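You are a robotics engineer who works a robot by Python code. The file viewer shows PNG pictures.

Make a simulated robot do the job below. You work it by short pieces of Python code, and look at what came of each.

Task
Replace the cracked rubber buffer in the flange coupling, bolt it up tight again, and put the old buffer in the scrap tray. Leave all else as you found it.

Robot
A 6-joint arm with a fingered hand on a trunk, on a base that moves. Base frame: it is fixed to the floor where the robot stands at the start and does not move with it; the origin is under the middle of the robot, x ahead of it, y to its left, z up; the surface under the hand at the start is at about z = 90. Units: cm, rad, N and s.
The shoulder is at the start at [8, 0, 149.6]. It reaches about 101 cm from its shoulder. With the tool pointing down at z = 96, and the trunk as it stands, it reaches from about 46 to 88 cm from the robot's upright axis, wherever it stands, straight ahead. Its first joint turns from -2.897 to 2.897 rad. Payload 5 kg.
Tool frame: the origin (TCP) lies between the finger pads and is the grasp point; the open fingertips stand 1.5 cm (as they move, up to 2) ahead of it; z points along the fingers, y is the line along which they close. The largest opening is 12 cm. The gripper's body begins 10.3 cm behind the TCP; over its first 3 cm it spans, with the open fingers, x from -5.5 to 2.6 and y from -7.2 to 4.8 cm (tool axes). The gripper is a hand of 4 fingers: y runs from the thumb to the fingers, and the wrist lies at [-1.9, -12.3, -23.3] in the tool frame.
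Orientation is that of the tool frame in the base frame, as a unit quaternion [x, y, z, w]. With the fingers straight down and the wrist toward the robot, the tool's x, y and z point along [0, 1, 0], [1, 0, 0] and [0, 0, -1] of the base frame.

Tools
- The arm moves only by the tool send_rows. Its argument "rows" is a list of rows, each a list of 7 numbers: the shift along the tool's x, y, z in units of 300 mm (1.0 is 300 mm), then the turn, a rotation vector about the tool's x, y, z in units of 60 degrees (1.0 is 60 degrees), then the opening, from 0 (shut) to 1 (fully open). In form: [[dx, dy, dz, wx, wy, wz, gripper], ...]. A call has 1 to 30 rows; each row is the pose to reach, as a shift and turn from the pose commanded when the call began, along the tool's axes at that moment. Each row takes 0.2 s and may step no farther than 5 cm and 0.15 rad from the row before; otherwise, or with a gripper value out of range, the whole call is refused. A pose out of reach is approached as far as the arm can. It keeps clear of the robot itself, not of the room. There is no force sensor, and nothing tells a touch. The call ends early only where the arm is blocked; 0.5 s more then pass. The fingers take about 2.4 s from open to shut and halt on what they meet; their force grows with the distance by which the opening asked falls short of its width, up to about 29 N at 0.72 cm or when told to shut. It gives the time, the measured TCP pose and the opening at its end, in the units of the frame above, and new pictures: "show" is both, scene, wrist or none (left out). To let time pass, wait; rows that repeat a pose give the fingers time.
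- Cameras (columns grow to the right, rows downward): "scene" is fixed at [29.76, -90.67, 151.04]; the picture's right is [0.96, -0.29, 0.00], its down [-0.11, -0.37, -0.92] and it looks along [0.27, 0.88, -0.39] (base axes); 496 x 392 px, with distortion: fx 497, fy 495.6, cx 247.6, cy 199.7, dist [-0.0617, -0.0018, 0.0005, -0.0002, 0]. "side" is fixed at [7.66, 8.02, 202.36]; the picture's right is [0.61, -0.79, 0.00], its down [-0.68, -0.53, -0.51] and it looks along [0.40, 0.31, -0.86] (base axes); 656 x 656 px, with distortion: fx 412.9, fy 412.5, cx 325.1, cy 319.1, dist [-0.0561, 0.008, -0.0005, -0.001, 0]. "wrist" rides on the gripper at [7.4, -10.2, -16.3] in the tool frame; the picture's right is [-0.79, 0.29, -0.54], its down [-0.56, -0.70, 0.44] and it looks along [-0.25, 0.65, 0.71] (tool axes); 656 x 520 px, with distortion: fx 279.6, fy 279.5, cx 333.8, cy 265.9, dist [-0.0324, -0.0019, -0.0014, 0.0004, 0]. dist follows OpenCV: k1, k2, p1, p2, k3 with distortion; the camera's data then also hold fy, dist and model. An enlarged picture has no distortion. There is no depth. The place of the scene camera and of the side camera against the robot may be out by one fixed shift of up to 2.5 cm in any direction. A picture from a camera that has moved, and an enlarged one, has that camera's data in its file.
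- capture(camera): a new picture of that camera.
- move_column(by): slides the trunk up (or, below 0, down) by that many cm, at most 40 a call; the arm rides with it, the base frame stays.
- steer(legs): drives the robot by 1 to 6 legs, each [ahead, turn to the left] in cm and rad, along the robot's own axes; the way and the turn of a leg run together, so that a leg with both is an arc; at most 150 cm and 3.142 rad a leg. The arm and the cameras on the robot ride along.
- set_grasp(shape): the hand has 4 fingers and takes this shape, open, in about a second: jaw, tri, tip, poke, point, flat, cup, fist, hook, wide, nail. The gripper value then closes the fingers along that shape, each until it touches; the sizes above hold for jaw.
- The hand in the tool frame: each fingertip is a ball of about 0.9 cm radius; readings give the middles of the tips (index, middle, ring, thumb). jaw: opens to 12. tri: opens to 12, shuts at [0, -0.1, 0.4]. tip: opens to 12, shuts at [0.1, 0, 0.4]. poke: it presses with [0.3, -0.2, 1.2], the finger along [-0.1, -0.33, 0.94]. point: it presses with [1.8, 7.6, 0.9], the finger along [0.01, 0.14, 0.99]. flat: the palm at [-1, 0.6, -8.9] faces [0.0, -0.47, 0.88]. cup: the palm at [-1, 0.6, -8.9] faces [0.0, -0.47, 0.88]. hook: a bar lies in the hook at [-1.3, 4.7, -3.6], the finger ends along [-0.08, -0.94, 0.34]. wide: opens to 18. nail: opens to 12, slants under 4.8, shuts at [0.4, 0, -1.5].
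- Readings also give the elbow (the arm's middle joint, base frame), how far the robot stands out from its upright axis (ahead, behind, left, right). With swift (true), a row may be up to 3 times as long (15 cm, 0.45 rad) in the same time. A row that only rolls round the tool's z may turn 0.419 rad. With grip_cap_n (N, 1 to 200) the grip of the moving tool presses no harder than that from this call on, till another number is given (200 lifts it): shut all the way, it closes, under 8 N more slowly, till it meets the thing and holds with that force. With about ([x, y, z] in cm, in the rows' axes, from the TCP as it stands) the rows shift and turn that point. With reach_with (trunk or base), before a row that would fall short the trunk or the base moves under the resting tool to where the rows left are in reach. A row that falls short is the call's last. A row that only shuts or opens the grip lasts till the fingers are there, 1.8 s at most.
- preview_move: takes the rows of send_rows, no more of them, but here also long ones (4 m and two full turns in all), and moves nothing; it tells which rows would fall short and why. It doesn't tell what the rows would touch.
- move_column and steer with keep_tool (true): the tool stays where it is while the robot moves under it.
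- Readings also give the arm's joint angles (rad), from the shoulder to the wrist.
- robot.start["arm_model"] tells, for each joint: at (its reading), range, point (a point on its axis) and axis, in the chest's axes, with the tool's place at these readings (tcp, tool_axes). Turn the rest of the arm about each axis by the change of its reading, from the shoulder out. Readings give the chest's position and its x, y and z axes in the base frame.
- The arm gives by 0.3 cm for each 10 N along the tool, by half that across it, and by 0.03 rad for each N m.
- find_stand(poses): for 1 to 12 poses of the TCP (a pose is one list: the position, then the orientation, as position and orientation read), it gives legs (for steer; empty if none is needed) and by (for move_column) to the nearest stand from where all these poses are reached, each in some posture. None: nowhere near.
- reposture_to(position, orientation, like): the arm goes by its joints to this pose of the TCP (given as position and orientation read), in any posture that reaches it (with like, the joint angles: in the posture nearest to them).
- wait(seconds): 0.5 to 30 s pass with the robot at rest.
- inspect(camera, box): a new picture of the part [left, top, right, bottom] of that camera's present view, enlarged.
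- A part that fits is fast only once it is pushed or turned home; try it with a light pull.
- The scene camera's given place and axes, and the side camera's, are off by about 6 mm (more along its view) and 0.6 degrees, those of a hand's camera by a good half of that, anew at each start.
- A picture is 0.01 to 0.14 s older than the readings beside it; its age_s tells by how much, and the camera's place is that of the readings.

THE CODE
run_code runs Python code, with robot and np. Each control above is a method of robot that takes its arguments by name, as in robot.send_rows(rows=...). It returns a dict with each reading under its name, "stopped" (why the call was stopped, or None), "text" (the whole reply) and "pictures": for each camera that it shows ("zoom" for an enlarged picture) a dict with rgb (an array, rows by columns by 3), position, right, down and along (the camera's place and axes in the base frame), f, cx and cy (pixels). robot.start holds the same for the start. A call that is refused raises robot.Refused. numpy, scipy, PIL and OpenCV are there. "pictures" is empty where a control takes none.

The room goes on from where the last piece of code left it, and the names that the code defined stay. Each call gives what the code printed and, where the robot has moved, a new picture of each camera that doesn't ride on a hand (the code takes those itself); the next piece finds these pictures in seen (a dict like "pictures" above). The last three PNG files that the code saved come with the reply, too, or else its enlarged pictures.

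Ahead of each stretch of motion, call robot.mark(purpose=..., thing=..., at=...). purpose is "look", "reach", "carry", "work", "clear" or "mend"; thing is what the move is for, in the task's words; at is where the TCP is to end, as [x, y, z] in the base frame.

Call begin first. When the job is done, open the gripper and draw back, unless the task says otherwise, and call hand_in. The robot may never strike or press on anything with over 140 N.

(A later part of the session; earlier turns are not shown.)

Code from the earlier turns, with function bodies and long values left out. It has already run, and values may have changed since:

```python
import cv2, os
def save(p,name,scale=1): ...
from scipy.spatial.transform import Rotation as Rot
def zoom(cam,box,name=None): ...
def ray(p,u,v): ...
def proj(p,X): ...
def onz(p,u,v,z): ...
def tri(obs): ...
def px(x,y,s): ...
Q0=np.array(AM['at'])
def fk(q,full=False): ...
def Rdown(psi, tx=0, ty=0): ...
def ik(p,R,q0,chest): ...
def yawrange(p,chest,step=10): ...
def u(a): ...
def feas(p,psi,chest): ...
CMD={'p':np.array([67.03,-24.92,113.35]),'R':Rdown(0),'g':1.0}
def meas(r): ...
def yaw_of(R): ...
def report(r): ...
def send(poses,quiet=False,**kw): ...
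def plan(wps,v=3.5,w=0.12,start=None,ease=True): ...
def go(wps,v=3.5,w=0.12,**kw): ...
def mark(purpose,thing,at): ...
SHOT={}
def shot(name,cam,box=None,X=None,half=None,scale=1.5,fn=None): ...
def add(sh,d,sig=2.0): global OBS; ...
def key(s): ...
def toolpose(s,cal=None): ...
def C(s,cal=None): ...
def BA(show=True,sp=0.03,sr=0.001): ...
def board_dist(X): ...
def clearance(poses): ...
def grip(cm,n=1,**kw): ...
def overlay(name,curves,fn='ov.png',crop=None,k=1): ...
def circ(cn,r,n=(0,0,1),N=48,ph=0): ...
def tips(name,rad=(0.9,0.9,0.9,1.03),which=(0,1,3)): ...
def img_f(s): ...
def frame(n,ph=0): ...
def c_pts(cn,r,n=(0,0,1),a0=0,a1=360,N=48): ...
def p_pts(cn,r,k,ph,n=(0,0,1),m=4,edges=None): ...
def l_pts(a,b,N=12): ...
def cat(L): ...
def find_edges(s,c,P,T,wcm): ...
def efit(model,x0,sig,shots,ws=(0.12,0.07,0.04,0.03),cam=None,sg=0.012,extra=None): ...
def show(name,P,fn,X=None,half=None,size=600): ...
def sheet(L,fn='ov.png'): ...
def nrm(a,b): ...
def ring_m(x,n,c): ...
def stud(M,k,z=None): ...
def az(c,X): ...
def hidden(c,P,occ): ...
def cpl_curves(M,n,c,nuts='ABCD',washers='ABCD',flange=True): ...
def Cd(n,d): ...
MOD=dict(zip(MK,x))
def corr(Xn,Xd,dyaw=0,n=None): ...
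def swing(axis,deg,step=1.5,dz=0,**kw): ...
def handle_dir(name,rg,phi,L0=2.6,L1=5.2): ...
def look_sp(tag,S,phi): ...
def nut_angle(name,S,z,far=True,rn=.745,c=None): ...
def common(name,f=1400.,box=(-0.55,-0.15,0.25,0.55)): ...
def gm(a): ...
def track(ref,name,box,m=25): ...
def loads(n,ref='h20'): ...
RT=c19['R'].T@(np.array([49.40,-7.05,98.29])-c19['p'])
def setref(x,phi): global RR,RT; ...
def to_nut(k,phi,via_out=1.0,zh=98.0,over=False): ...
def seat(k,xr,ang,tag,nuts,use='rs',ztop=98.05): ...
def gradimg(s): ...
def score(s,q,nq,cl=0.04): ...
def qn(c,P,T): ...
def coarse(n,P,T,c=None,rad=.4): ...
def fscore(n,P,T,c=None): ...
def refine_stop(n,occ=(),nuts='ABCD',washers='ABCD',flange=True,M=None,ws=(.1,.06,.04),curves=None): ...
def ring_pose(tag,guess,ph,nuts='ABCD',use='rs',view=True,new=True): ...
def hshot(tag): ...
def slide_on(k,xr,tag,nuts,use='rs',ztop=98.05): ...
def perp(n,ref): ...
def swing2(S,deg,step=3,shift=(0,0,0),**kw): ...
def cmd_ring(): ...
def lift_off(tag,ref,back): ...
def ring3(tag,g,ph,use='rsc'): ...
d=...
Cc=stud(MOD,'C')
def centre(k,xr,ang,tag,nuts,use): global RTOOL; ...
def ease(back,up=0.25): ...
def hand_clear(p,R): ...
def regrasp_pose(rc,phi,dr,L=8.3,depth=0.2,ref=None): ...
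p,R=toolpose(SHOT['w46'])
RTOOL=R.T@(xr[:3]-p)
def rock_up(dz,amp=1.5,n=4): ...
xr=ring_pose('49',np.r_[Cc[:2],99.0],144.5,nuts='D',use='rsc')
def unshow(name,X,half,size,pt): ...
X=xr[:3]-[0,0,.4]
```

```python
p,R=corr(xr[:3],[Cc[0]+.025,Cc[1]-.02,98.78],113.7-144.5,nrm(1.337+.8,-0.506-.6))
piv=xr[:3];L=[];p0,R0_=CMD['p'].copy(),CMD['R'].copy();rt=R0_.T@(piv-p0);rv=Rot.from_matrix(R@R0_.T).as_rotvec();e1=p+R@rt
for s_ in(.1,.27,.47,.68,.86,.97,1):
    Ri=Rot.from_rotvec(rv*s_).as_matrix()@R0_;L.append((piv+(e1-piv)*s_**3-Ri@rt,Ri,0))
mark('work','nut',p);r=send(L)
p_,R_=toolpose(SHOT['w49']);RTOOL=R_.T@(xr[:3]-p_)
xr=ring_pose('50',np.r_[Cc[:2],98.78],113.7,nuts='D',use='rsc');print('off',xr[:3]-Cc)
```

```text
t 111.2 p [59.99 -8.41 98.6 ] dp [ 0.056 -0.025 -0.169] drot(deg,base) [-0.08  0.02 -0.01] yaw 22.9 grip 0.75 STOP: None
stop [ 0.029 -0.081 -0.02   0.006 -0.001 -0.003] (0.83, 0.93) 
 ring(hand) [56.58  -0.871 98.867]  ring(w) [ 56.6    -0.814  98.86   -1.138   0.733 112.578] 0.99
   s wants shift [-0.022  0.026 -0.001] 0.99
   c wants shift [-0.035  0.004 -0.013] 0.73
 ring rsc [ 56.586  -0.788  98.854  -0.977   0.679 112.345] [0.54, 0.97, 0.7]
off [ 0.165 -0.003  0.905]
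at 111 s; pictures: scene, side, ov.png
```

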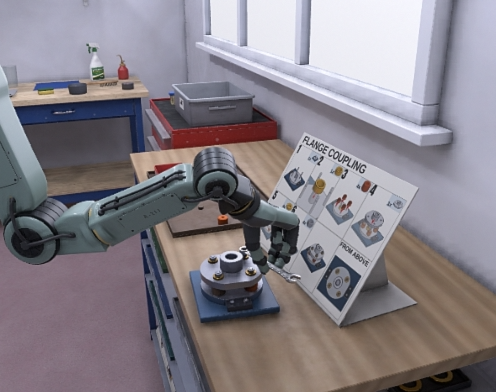

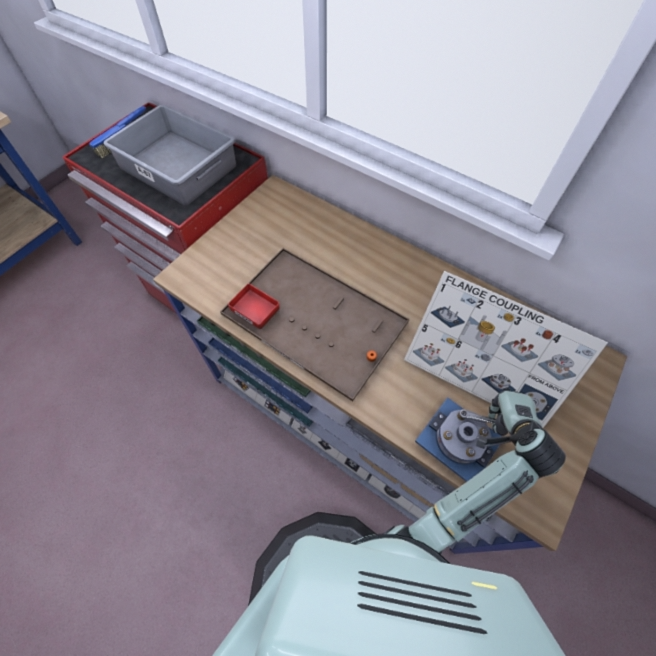

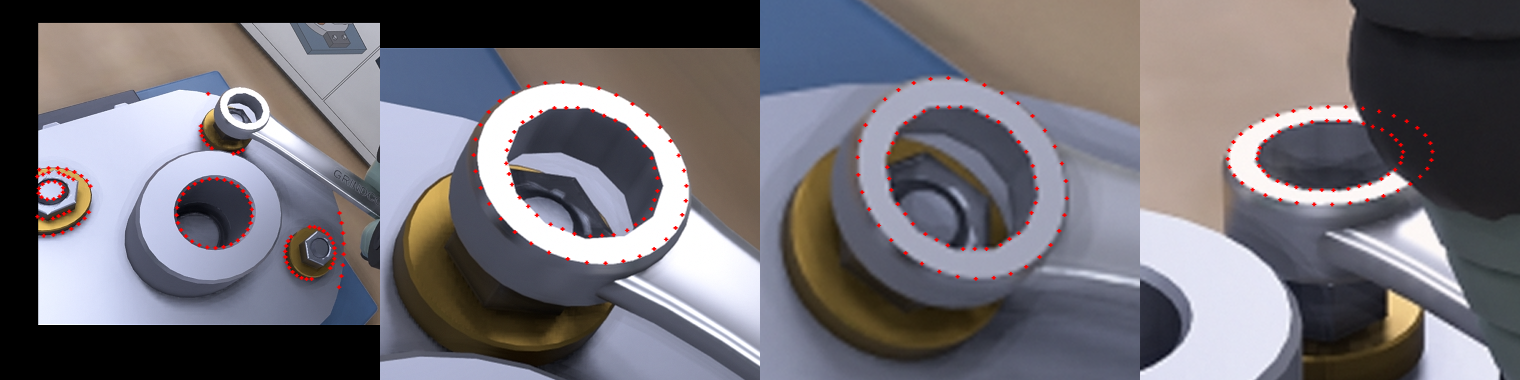

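```python
BIAS=np.array([.02,-.015,0])
p,R=corr(xr[:3],np.r_[Cc[:2],98.74]+BIAS,1.1)
mark('work','nut',p-[0,0,.55]);go([(p,R,None)],v=.15,quiet=True)
xr=ring_pose('51',np.r_[Cc[:2],98.74],113.7,nuts='D',use='rsc',view=False);print('off',xr[:3]-Cc);hshot('51')
assert np.linalg.norm((xr[:3]-Cc-BIAS)[:2])<.07
d=(Cc+BIAS-xr[:3])*.8;d[2]=0
go([(CMD['p']+d+[0,0,-.1],None,None),(CMD['p']+d+[0,0,-.35],None,None)],v=.12,quiet=True)
xr=ring_pose('52',np.r_[Cc[:2],98.4],113.7,nuts='D',use='rsc');print('off',xr[:3]-Cc);hshot('52');perp('h52','h51')
```

```text
stop [ 0.102  0.018 -0.039  0.004 -0.001 -0.004] (0.82, 0.91) 
 ring(hand) [56.393 -0.845 98.84 ]  ring(w) [ 56.449  -0.9    98.776  -0.921   0.511 113.721] 0.99
   s wants shift [-0.02   0.049  0.008] 0.99
   c wants shift [-0.005  0.004  0.006] 0.79
 ring rsc [ 56.454  -0.875  98.762  -0.862   0.903 113.294] [0.72, 0.96, 0.77]
off [ 0.033 -0.09   0.813]
Traceback (most recent call last):
  File "code74", line 6, in <module>
    assert np.linalg.norm((xr[:3]-Cc-BIAS)[:2])<.07
           ^^^^^^^^^^^^^^^^^^^^^^^^^^^^^^^^^^^^^^^^
AssertionError
at 112 s; pictures: scene, side, 474_zoom.png, 476_zoom.png, 478_zoom.png
```

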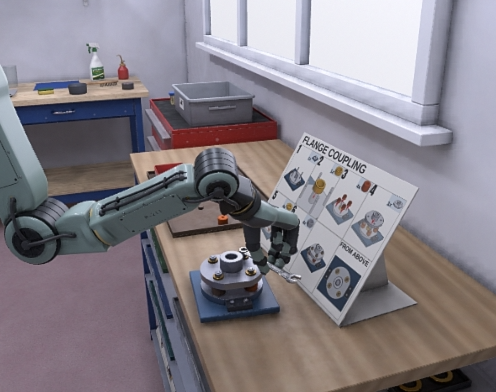

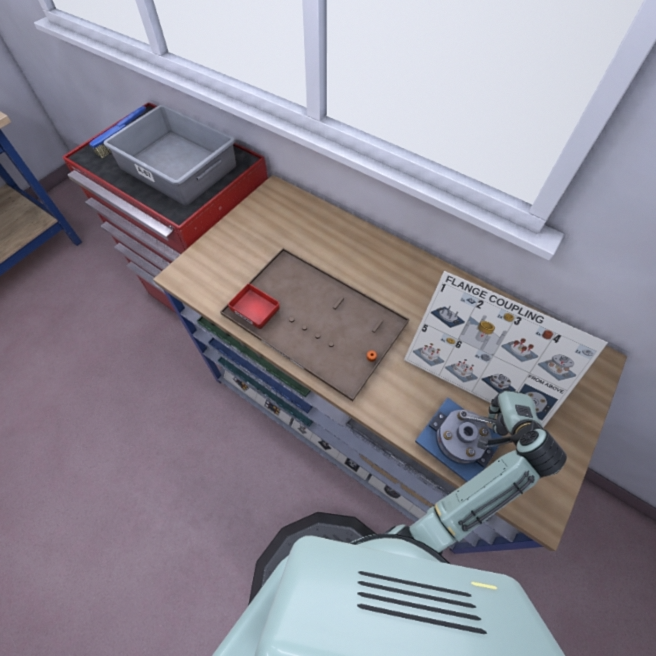

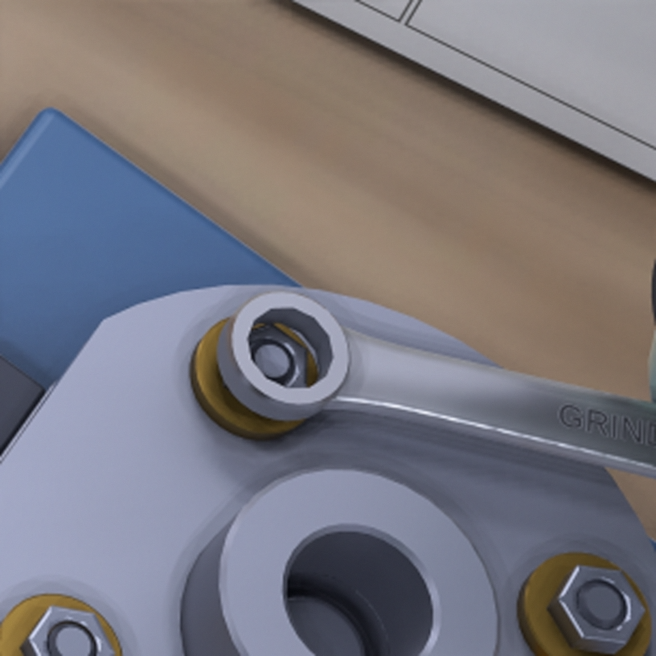

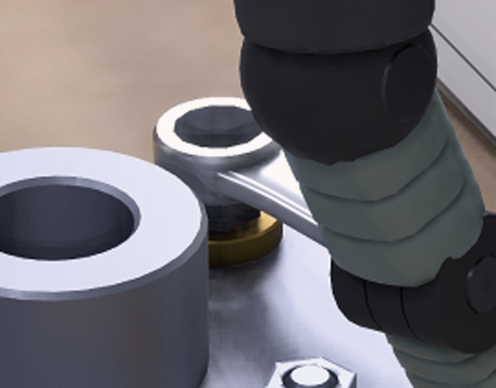

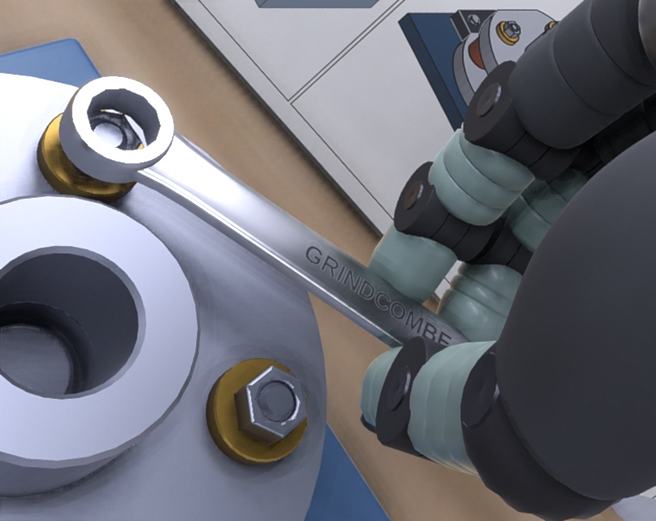

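```python
perp('h51','h49')
d=(Cc+BIAS-xr[:3])*.9;d[2]=0
p0=CMD['p'].copy()
send([(p0+d+[0,0,z],CMD['R'],0) for z in(0,-.04,-.14,-.26,-.38)],quiet=True)
xr=ring_pose('52',np.r_[Cc[:2],98.4],113.7,nuts='D',use='rsc');print('off',xr[:3]-Cc);hshot('52');perp('h52','h51')
```

```text
h51 text along -2.1 across 1.2 | ring along -1.8 across -6.1 | thumb along -2.8 across 2.1
stop [-0.051 -0.034 -0.243  0.002 -0.    -0.003] (0.88, 0.92) 
 ring(hand) [56.282 -0.832 98.251]  ring(w) [ 56.471  -0.822  98.661  -0.59   -1.301 113.776] 1.0
   s wants shift [-0.035 -0.007 -0.019] 0.96
   c wants shift [-0.034  0.019  0.021] 0.73
 ring rsc [ 56.432  -0.824  98.704  -0.088  -0.987 114.153] [0.82, 0.91, 0.73]
off [ 0.011 -0.039  0.756]
h52 text along 2.3 across -3.8 | ring along 2.0 across -11.7 | thumb along -0.0 across -0.2
at 113 s; pictures: scene, side, ov.png
```

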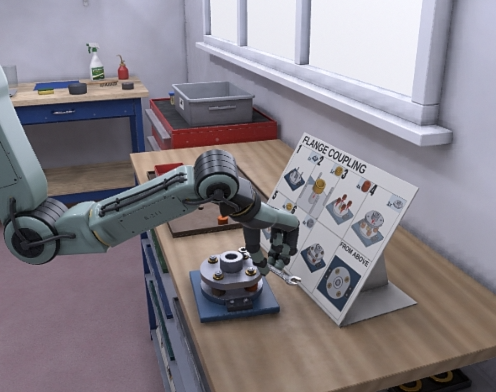

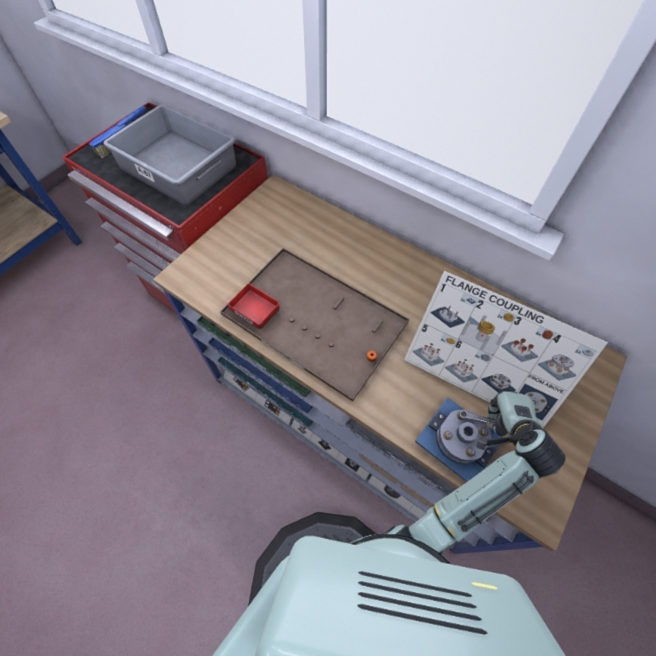

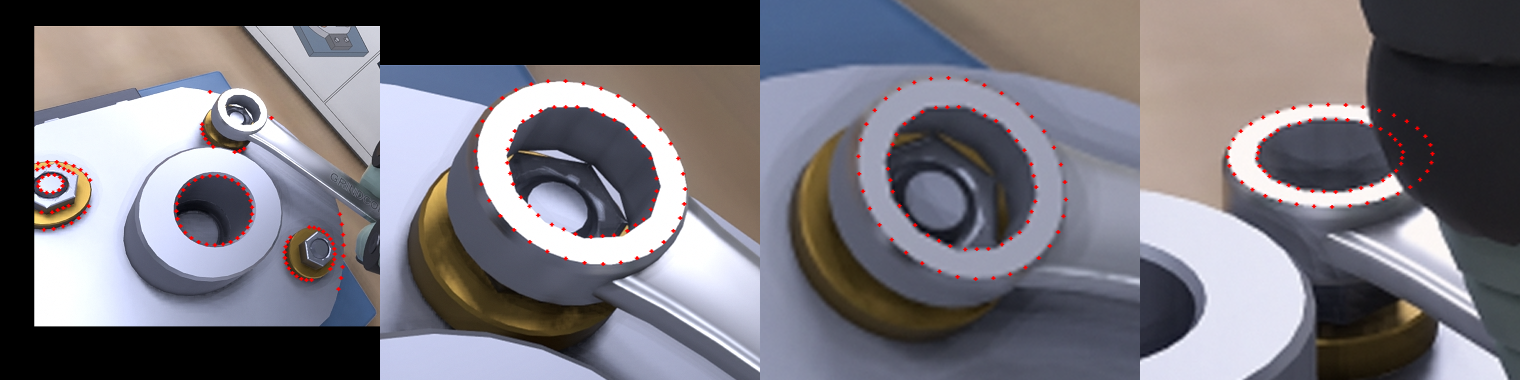

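```python
D=stud(MOD,'D')
c50=SHOT['w51']['cmd'];x51=np.array([56.454,-0.875,98.762])
RT=c50['R'].T@(x51-c50['p']);RR=Rot.from_euler('z',66.7,degrees=True).as_matrix()@c50['R'];print(RT,np.degrees(Rot.from_matrix(Rdown(90).T@RR).as_rotvec()))
def q_at(p,R,ch):
    q=Q0;rv=Rot.from_matrix(R@Rdown(0).T).as_rotvec()
    for f in np.linspace(0,1,5): q,e=ik(np.array(p),Rot.from_rotvec(rv*f).as_matrix()@Rdown(0),q,np.array(ch))
    return q,e
for ch in([0,0,155.5],[-5,0,155.5],[-8,0,155.5],[-11,0,155.5],[-14,0,155.5],[-14,0,149.5]):
    out=[]
    for ph in(-183.3,-179,-132):
        R=Rot.from_euler('z',ph,degrees=True).as_matrix()@RR;q,e=q_at(np.r_[D[:2],99.3]-R@RT,R,ch);out.append((round(q[5],2),round(e,3)))
    print(ch,out,[yawrange(np.r_[stud(MOD,k)[:2],98.7],np.array(ch)) for k in 'ABCD'])
```

```text
[ 8.216 -0.14  -0.447] [-2.889 -2.309 -0.651]
[0, 0, 155.5] [(np.float64(-2.01), np.float64(0.112)), (np.float64(-2.01), np.float64(0.061)), (np.float64(-1.39), np.float64(0.0))] [[-100, 80], [-100, 100], [-100, 100], [-90, 90]]
[-5, 0, 155.5] [(np.float64(-2.01), np.float64(0.077)), (np.float64(-2.01), np.float64(0.027)), (np.float64(-1.4), np.float64(0.0))] [[-100, 90], [-110, 130], [-110, 130], [-90, 100]]
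[-8, 0, 155.5] [(np.float64(-2.01), np.float64(0.052)), (np.float64(-2.01), np.float64(0.001)), (np.float64(-1.4), np.float64(0.0))] [[-110, 100], [-160, 130], [-150, 130], [-100, 110]]
[-11, 0, 155.5] [(np.float64(-2.01), np.float64(0.021)), (np.float64(-1.98), np.float64(0.0)), (np.float64(-1.4), np.float64(0.0))] [[-110, 120], [-140, 100], [-130, 110], [-100, 120]]
[-14, 0, 155.5] [(np.float64(-1.99), np.float64(0.0)), (np.float64(-1.95), np.float64(0.0)), (np.float64(-1.38), np.float64(0.0))] [[-130, 130], [-120, 90], [-110, 90], [-120, 140]]
[-14, 0, 149.5] [(np.float64(-2.01), np.float64(0.119)), (np.float64(-2.01), np.float64(0.069)), (np.float64(-1.54), np.float64(0.0))] [[-100, 100], [-130, 100], [-130, 110], [-90, 100]]
at 113 s; pictures: none, as the robot has not moved
```

```python
c=C('sd_sp')
x0,_=efit(ring_m,[*onz(c,346,745,91.55),0,0,1.7,.746,1.023],[.1,.1,.001,.1,.1,3,.0005,.0005],['sd_sp'],ws=(.08,.04));print(x0)
hdir=handle_dir('sd_sp',x0[:3],1,3,11);print(hdir)
Xh=x0[:3]+14.8*u(1)-[0,0,.3]
show('sd_sp',Xh[None],'a.png',X=Xh,half=2.2,size=800)
c8=C('sd8');Xh8=onz(c8,620,635,91.95);show('sd8',Xh8[None],'b.png',X=Xh8,half=2.2,size=800)
```

```text
[53.545 35.709 91.55   0.043  0.027  5.435  0.746  1.023]
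[0.877 0.639]
at 113 s; pictures: a.png, b.png
```

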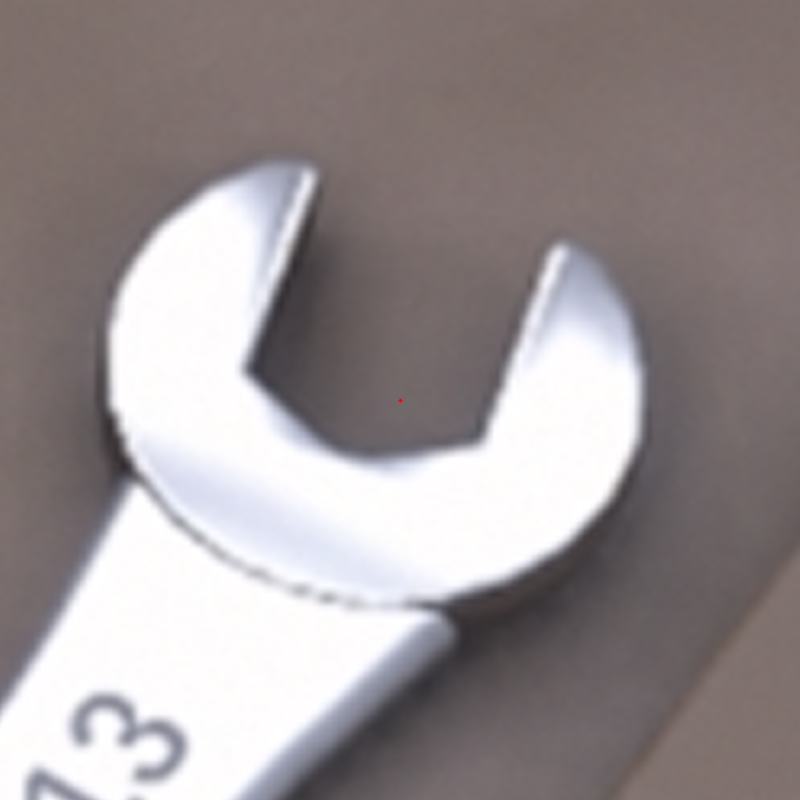

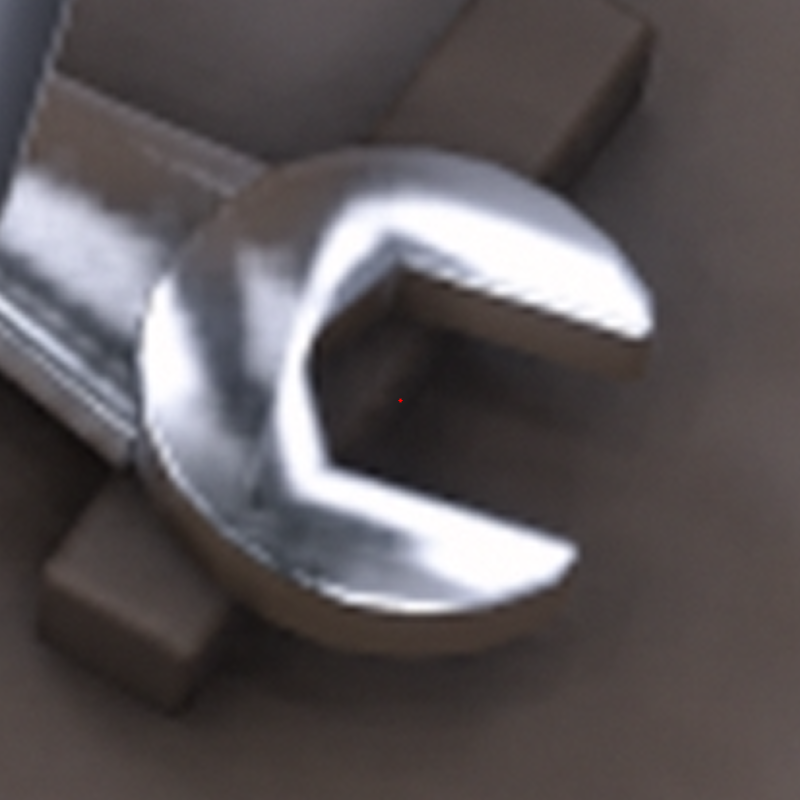

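```python
J={}
for k,pt_ in dict(tipL=(317,172),baseL=(248,372),throat=(358,459),baseR=(484,443),tipR=(556,243),outL=(108,360),outR=(643,390),neck=(270,583)).items():
    Y=onz(C('sd_sp'),*unshow('sd_sp',Xh,2.2,800,pt_),91.25)-x0[:3];J[k]=np.array([Y@u(.9),Y@u(90.9)]);print(k,J[k])
ja=(J['tipL']-J['baseL']+J['tipR']-J['baseR']);ja/=np.linalg.norm(ja);print('axis',np.degrees(np.arctan2(ja[1],ja[0])),'gap',(J['baseL']-J['baseR'])@[-ja[1],ja[0]],(J['tipL']-J['tipR'])@[-ja[1],ja[0]])
bm=(J['baseL']+J['baseR'])/2;print(bm,(J['throat']-bm)@ja,((J['tipL']+J['tipR'])/2-bm)@ja)
for k,pt_ in dict(tipL=(650,338),baseL=(402,262),throat=(308,352),baseR=(331,467),tipR=(578,548)).items():
    print(k,onz(c8,*unshow('sd8',Xh8,2.2,800,pt_),91.95))
shot('c53','scene',X=Cc+13*u(-66),half=4.5,scale=2,fn='a')
```

```text
tipL [15.75   1.203]
baseL [14.451  0.804]
throat [14.344  0.012]
baseR [14.838 -0.491]
tipR [16.147 -0.113]
outL [14.06   1.468]
outR [15.638 -1.012]
neck [13.402 -0.031]
axis 16.60013795904351 gap 1.351679819280505 1.374236169492775
[14.645  0.157] -0.3292968800568185 1.360187173869428
tipL [69.488 31.629 91.95 ]
baseL [69.069 32.985 91.95 ]
throat [68.277 33.082 91.95 ]
baseR [67.745 32.579 91.95 ]
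tipR [68.135 31.218 91.95 ]
at 113 s; pictures: a.png
```

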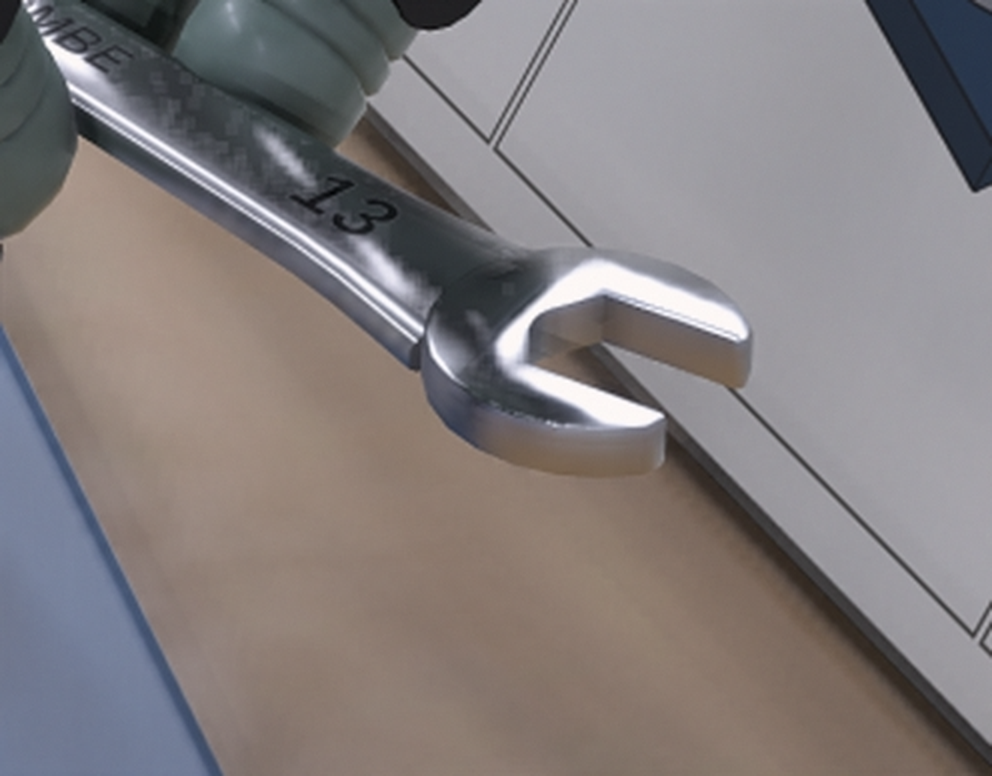

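```python
JA=15.6;JS=np.array([15.13,.29,-.42])   # nut's middle in the spanner frame (origin: ring top, z up)
def sp_frame(x):
    n=nrm(x[3],x[4]);n/=np.linalg.norm(n);d=-u(x[5]);d=d-n*(d@n);d/=np.linalg.norm(d);return np.array(x[:3]),np.stack([d,np.cross(n,d),n],1)
def head_m(x,n=None,c=None):
    o,F=sp_frame(x);P={k:o+F@np.r_[v,-.19] for k,v in J.items()}
    f=lambda a,b,N:l_pts(P[a]*.85+P[b]*.15,P[a]*.15+P[b]*.85,N)
    return cat([f('tipL','baseL',8),f('baseL','throat',4),f('throat','baseR',4),f('baseR','tipR',8)])
o,F=sp_frame([56.454,-0.875,98.762,-0.7,0.7,113.3]);HT=c50['R'].T@(o+F@JS-c50['p']);HR=F.T@c50['R'];print(HT)
def jaw_cmd(Xj,axis):
    R=Rot.from_euler('z',axis-JA,degrees=True).as_matrix()@HR;return np.array(Xj)-R@HT,R
ax=-96.5
p,R=jaw_cmd(np.r_[Cc[:2],98.3]-2.1*u(ax),ax);print(p,yaw_of(R))
p0=CMD['p'].copy()
pl=plan([(p0+[0,0,1.2],None,None),(p0+[-.3,1.5,3.6],None,None),(p+[0,-1.5,3.4],R,None),(p+[0,0,1.2],R,None),(p,R,None)],v=[.7,1.5,2.5,1.3,.7],w=.11)
clearance(pl);print(min(hand_clear(a,b) for a,b,_ in pl),min(board_dist(a+b@RT)-1.1 for a,b,_ in pl))
mark('work','nut',p);r=send(pl)
Xj=np.r_[Cc[:2],98.0]-1.2*u(ax)
shot('c54','scene',X=Xj,half=4,scale=1.5,fn='a');shot('s54','side',X=Xj+2*u(70),half=5,scale=1.2,fn='b');shot('w54','wrist',scale=1.2,fn='c')
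```

```text
[-6.902 -0.045  0.347]
[59.217  7.719 98.48 ] -21.431298334730194
clear wrist/hand/cam [26.326  2.608 19.766] ik err 0.0 q end [-0.287  0.098  0.     1.94  -0.42  -1.48   0.57 ]
4.6 5.483290225366414
t 116.9 p [59.28  7.75 98.42] dp [ 0.063  0.031 -0.06 ] drot(deg,base) [ 0.21 -0.09  0.02] yaw -21.4 grip 0.75 STOP: None
at 117 s; pictures: scene, side, a.png, b.png, c.png
```

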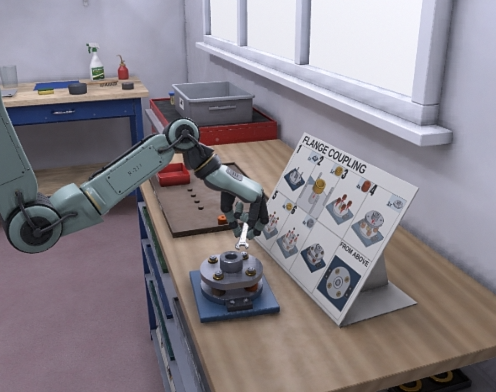

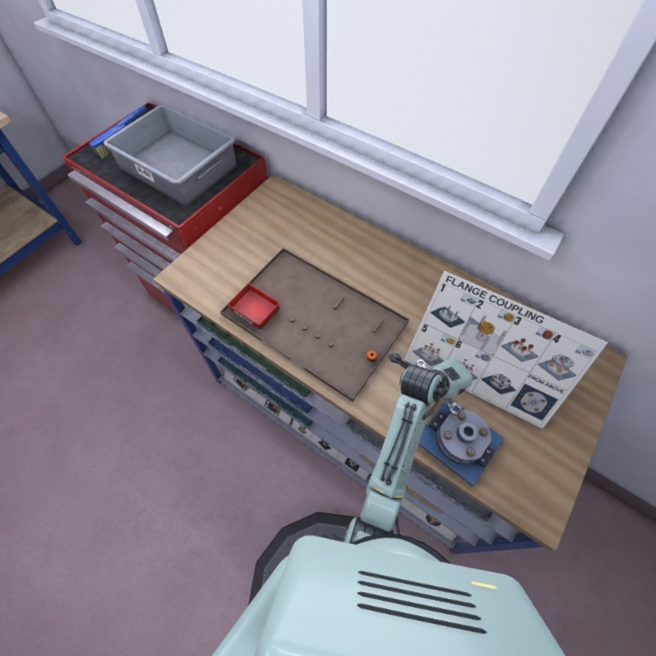

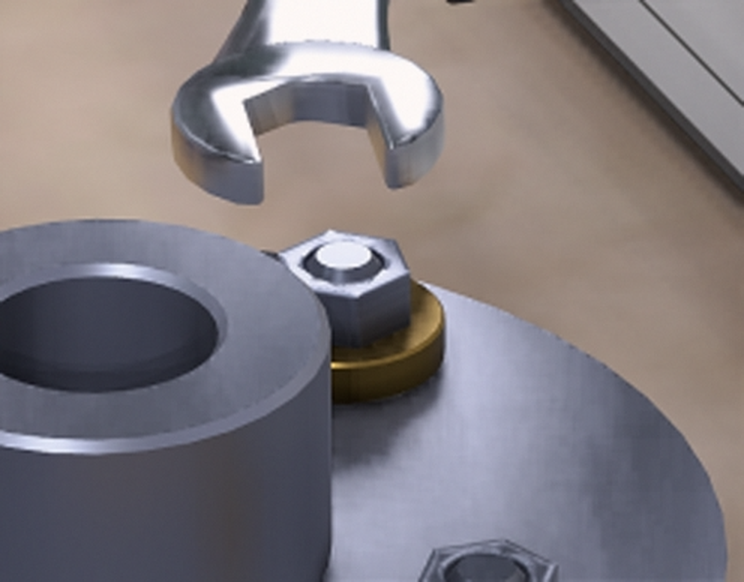

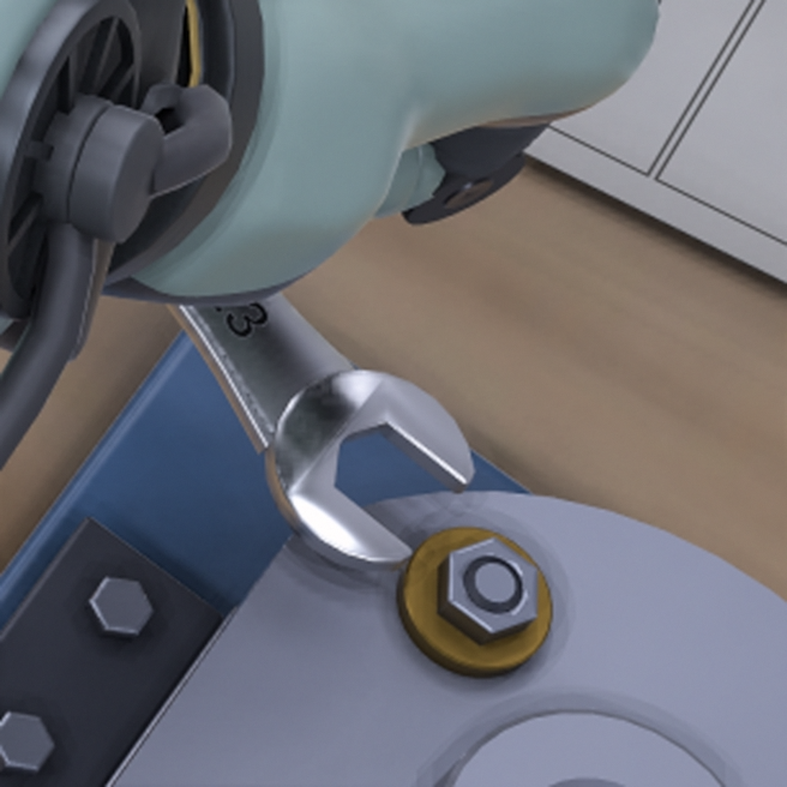

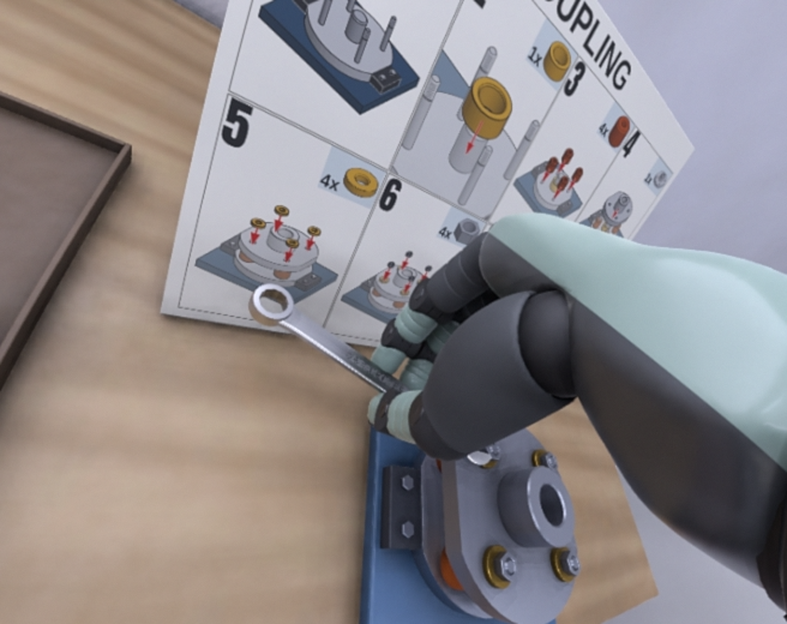

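```python
def jaw_m(x,n=None,c=None):
    """x: seat middle (3), tilt (2), jaw axis direction"""
    nn=nrm(x[3],x[4]);nn/=np.linalg.norm(nn);d=u(x[5]);d=d-nn*(d@nn);d/=np.linalg.norm(d);F=np.stack([d,np.cross(nn,d),nn],1)
    Q={'tipL':(.86,.675),'baseL':(-.5,.675),'throat':(-.83,0),'baseR':(-.5,-.675),'tipR':(.86,-.675)}
    P={k:np.array(x[:3])+F@np.r_[v,.23] for k,v in Q.items()}
    f=lambda a,b,N:l_pts(P[a]*.88+P[b]*.12,P[a]*.12+P[b]*.88,N)
    return cat([f('tipL','baseL',10),f('baseL','throat',5),f('throat','baseR',5),f('baseR','tipR',10)])
def jaw_pose(tag,g,ax,use='sc',new=True,view=True):
    if new: shot('c'+tag,'scene',X=g,half=4,fn='t');shot('s'+tag,'side',X=g,half=4,fn='t');os.remove('t.png')
    x=np.r_[g,0,0,ax];obs=[]
    for k in use:
        d,sc=coarse(k+tag,*jaw_m(x),rad=.5);obs.append((C(k+tag),*proj(C(k+tag),x[:3]+d)[0]))
    if len(use)>1: x[:3],e=tri(obs)
    else: x[:3]+=d;e=0
    x,_=efit(jaw_m,x,[.1,.1,.1,1,1,3],[k+tag for k in use],ws=(.08,.05,.03));print('jaw',x,e,[fscore(k+tag,*jaw_m(x)) for k in use])
    if view: sheet([show(k+tag,jaw_m(x)[0],None,X=x[:3],half=2.4,size=480) for k in 'sc'])
    return x
xj=jaw_pose('54',np.r_[Cc[:2],98.3]-2.1*u(ax),ax,new=False)
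print(nut_angle('s54',Cc,97.8,far=False),nut_angle('c54',Cc,97.82,far=False))
```

```text
jaw [ 56.671   1.306  98.254  -1.824  -0.476 -96.378] [0.01, 0.01] [1.0, 0.89]
(25.0, 1.32) (16.0, 1.12)
at 117 s; pictures: ov.png
```

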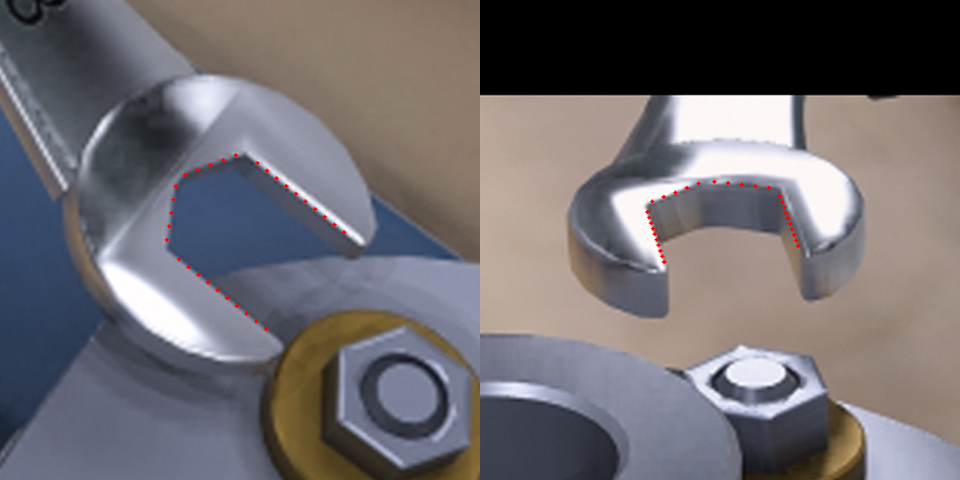

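```python
def setjaw(x):
    global HT,HR
    HT=CMD['R'].T@(x[:3]-CMD['p']);HR=Rot.from_euler('z',-(x[5]-JA),degrees=True).as_matrix()@CMD['R']
setjaw(xj);ax=-95.7;hshot('54')
def slide_in(S,ax,z=97.56):
    pts=[(-2.0,z+.3),(-1.75,z+.05),(-1.4,z),(-1.05,z),(-.7,z),(-.4,z),(-.15,z),(0,z)]
    L=[(*jaw_cmd(np.r_[S[:2],zz]+BIAS*.5+d*u(ax),ax),0) for d,zz in pts];mark('work','nut',L[-1][0]);return send(L)
slide_in(Cc,ax)
xj=jaw_pose('55',np.r_[Cc[:2],97.56],ax);print(xj[:3]-Cc);hshot('55');perp('h55','h54')
```

```text
t 118.8 p [58.81  5.63 97.69] dp [-0.091 -0.02  -0.096] drot(deg,base) [ 0.27 -0.18 -0.08] yaw -20.8 grip 0.75 STOP: None
jaw [ 56.466  -0.76   97.544   0.371   0.685 -93.183] [0.11, 0.11] [0.81, 0.7]
[ 0.045  0.025 -0.404]
h55 text along -0.5 across 1.8 | ring along -1.7 across 6.1 | thumb along -0.2 across 0.1
at 119 s; pictures: scene, side, ov.png
```

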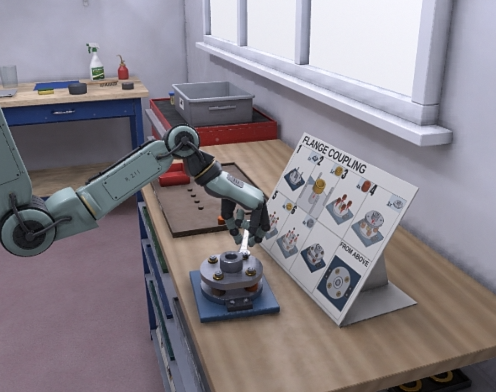

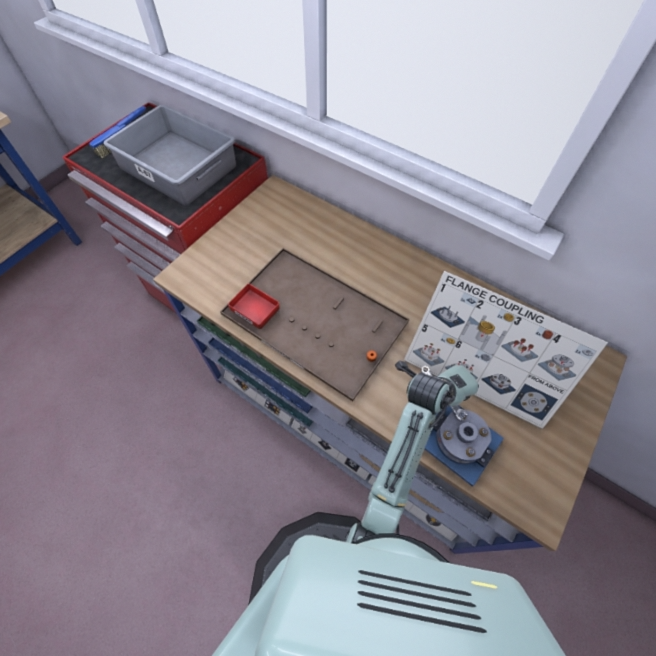

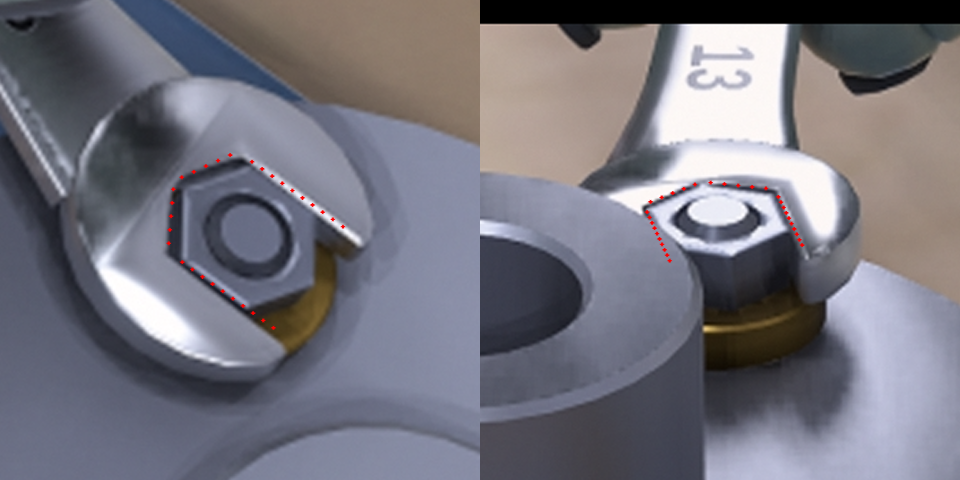

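```python
def cmd_jaw(): return CMD['p']+CMD['R']@HT
r=swing2(cmd_jaw(),12,2,shift=[0,0,-.04]);hshot('56');perp('h56','h54')
xj=jaw_pose('56',np.r_[Cc[:2],97.53],ax+12);print(xj[:3]-Cc,nut_angle('s56',Cc,97.8,far=False))
```

```text
t 120.3 p [57.51  6.   97.78] dp [ 0.002 -0.023  0.034] drot(deg,base) [-0.03 -0.02  0.02] yaw -8.7 grip 0.75 STOP: None
h56 text along -1.8 across 1.3 | ring along -2.3 across 4.7 | thumb along -1.1 across 0.1
jaw [ 56.411  -0.893  97.616   0.468   0.088 -84.71 ] [0.05, 0.05] [0.89, 0.65]
[-0.01  -0.108 -0.333] (34.5, 1.45)
at 120 s; pictures: scene, side, ov.png
```

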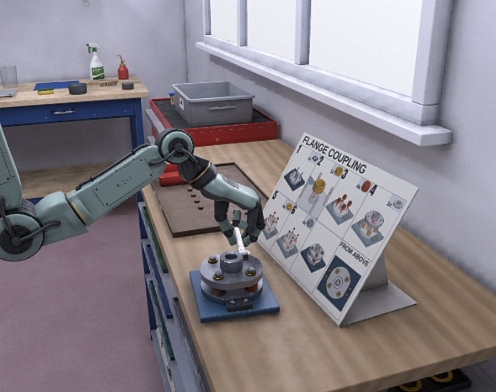

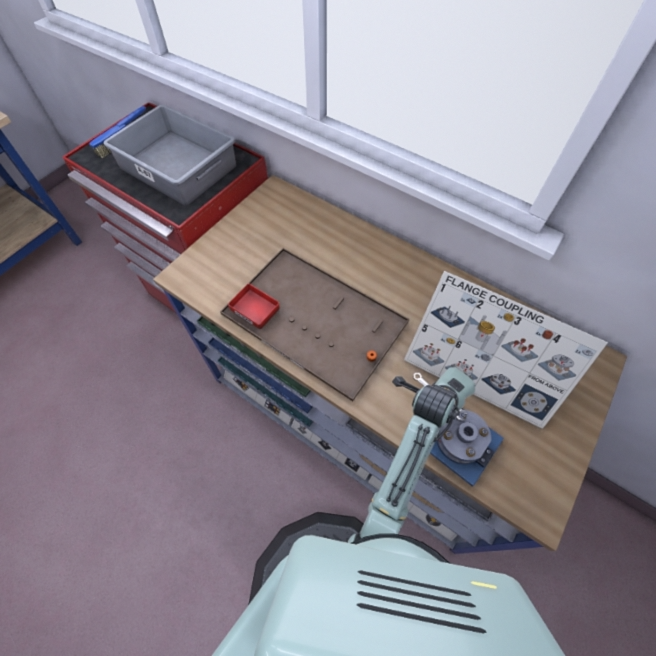

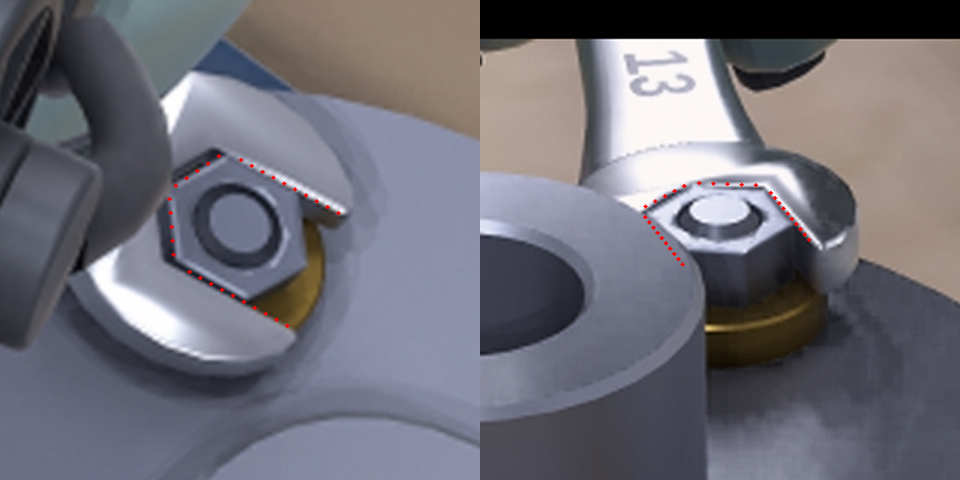

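```python
def slide_out(back):
    S=cmd_jaw();ax=yaw_of(CMD['R']@HR.T@np.eye(3))-90+JA+back
    L=[(*jaw_cmd(S+d*u(ax)+[0,0,z],ax),0) for d,z in((0,0),(-.25,0),(-.7,.02),(-1.3,.1),(-2,.4))]
    mark('clear','spanner',L[-1][0]);return L,ax
r=swing2(cmd_jaw(),27,3,shift=[0,.04,0],quiet=True);hshot('57');perp('h57','h54')
L,ax0=slide_out(-1.5);print(ax0)
ax=-63.3;p,R=jaw_cmd(np.r_[D[:2],98.1]-2.1*u(ax),ax)
L+=plan([((L[-1][0]+p)/2+[0,1,.5],None,None),(p,R,None)],v=1.6,start=L[-1])
clearance(L[::3]);r=send(L);hshot('58');perp('h58','h54')
xj=jaw_pose('58',np.r_[D[:2],98.1]-2.1*u(ax),ax,use='c');print(xj[:3]-(D-2.1*u(ax)))
shot('w58','wrist',X=D+[0,1,0],half=7,scale=1.2,fn='a')
```

```text
h57 text along 1.2 across 2.9 | ring along 1.8 across 10.7 | thumb along 1.3 across -0.9
-58.199999999999996
clear wrist/hand/cam [31.516  6.209 29.562] ik err 0.0 q end [-0.157 -0.216  0.     2.264  0.01  -1.357 -0.053]
t 125.1 p [47.4   8.3  98.33] dp [-0.071  0.042  0.004] drot(deg,base) [ 0.06  0.31 -0.01] yaw 11.6 grip 0.75 STOP: None
h58 text along -1.4 across -0.4 | ring along 1.7 across -2.0 | thumb along -0.3 across -0.3
jaw [ 48.627   1.626  98.258  -0.457  -0.902 -63.848] 0 [0.61]
[-0.21   0.131  0.309]
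at 125 s; pictures: scene, side, ov.png, a.png
```

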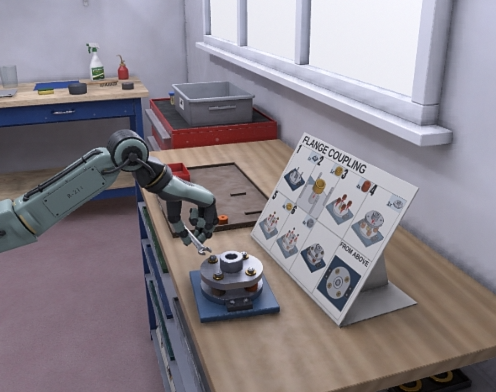

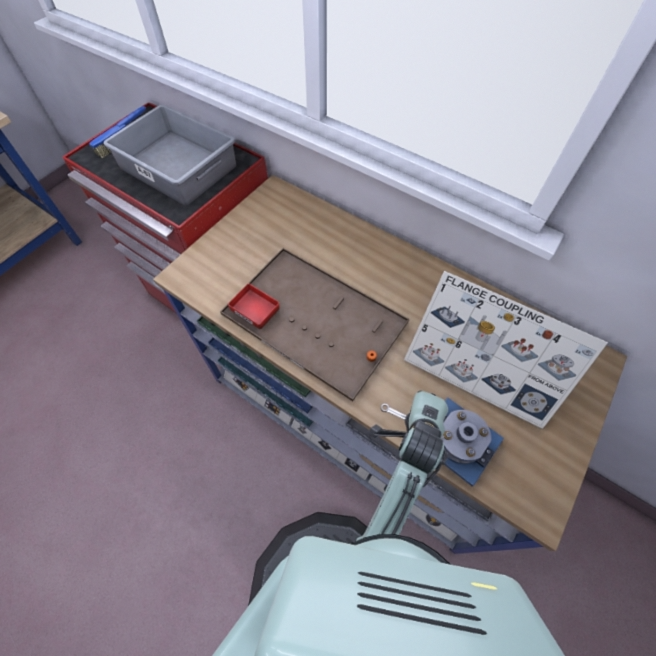

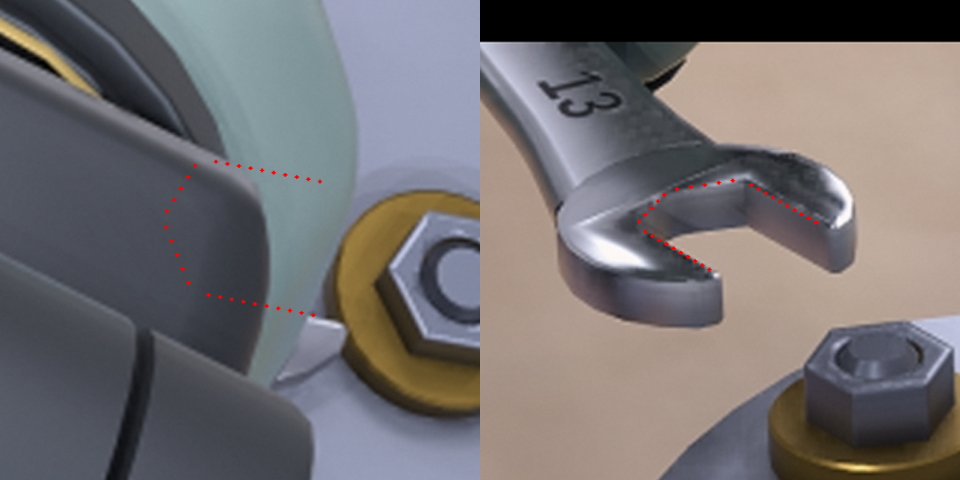

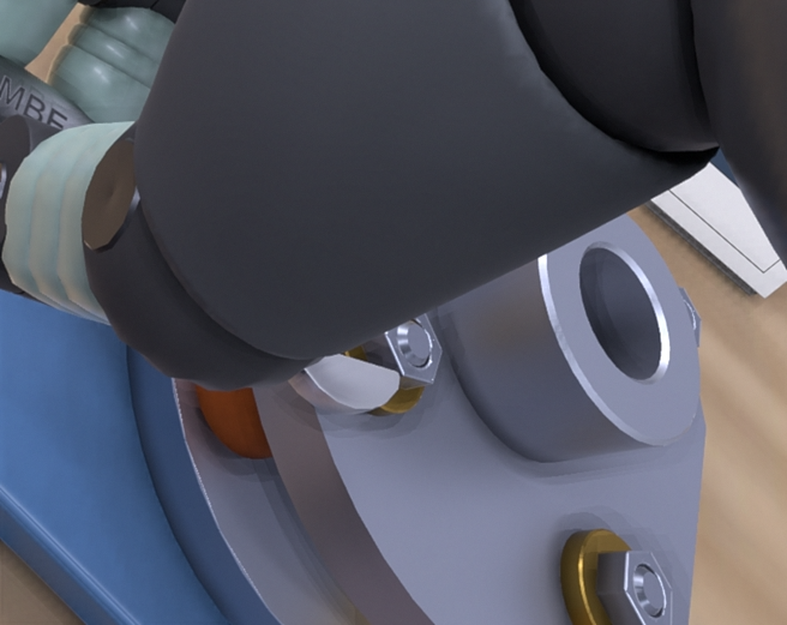

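```python
tp,e=tri([(C('s58'),*unshow('s58',xj[:3],2.4,480,(344,324))),(C('c58'),*unshow('c58',xj[:3],2.4,480,(238,274)))]);print(tp,e)
seatp=tp-.86*u(-63.6)+.675*u(-63.6+90)-[0,0,.23];print(seatp,seatp-(np.r_[D[:2],98.1]-2.1*u(ax)))
o,d=ray(C('c58'),*proj(C('c58'),xj[:3])[0]);s2_=o+d*((seatp-o)@d);print(s2_)
xj[:3]=s2_;xj[5]=-63.6;setjaw(xj)
slide_in(D,-63.3)
hshot('59');perp('h59','h58')
shot('c59','scene',X=D+[0,1,0],half=3.5,scale=1.5,fn='a');shot('s59','side',X=D,half=3.5,scale=1,fn='b')
```

```text
[48.376  0.421 98.568] [0.01, 0.01]
[48.598  1.492 98.338] [-0.239 -0.003  0.238]
[48.602  1.491 98.338]
t 127.0 p [48.6   6.34 97.52] dp [-0.025 -0.033 -0.028] drot(deg,base) [ 0.05  0.31 -0.22] yaw 11.7 grip 0.74 STOP: None
h59 text along -0.5 across 1.4 | ring along -0.4 across 4.3 | thumb along -0.1 across -0.0
at 127 s; pictures: scene, side, a.png, b.png
```

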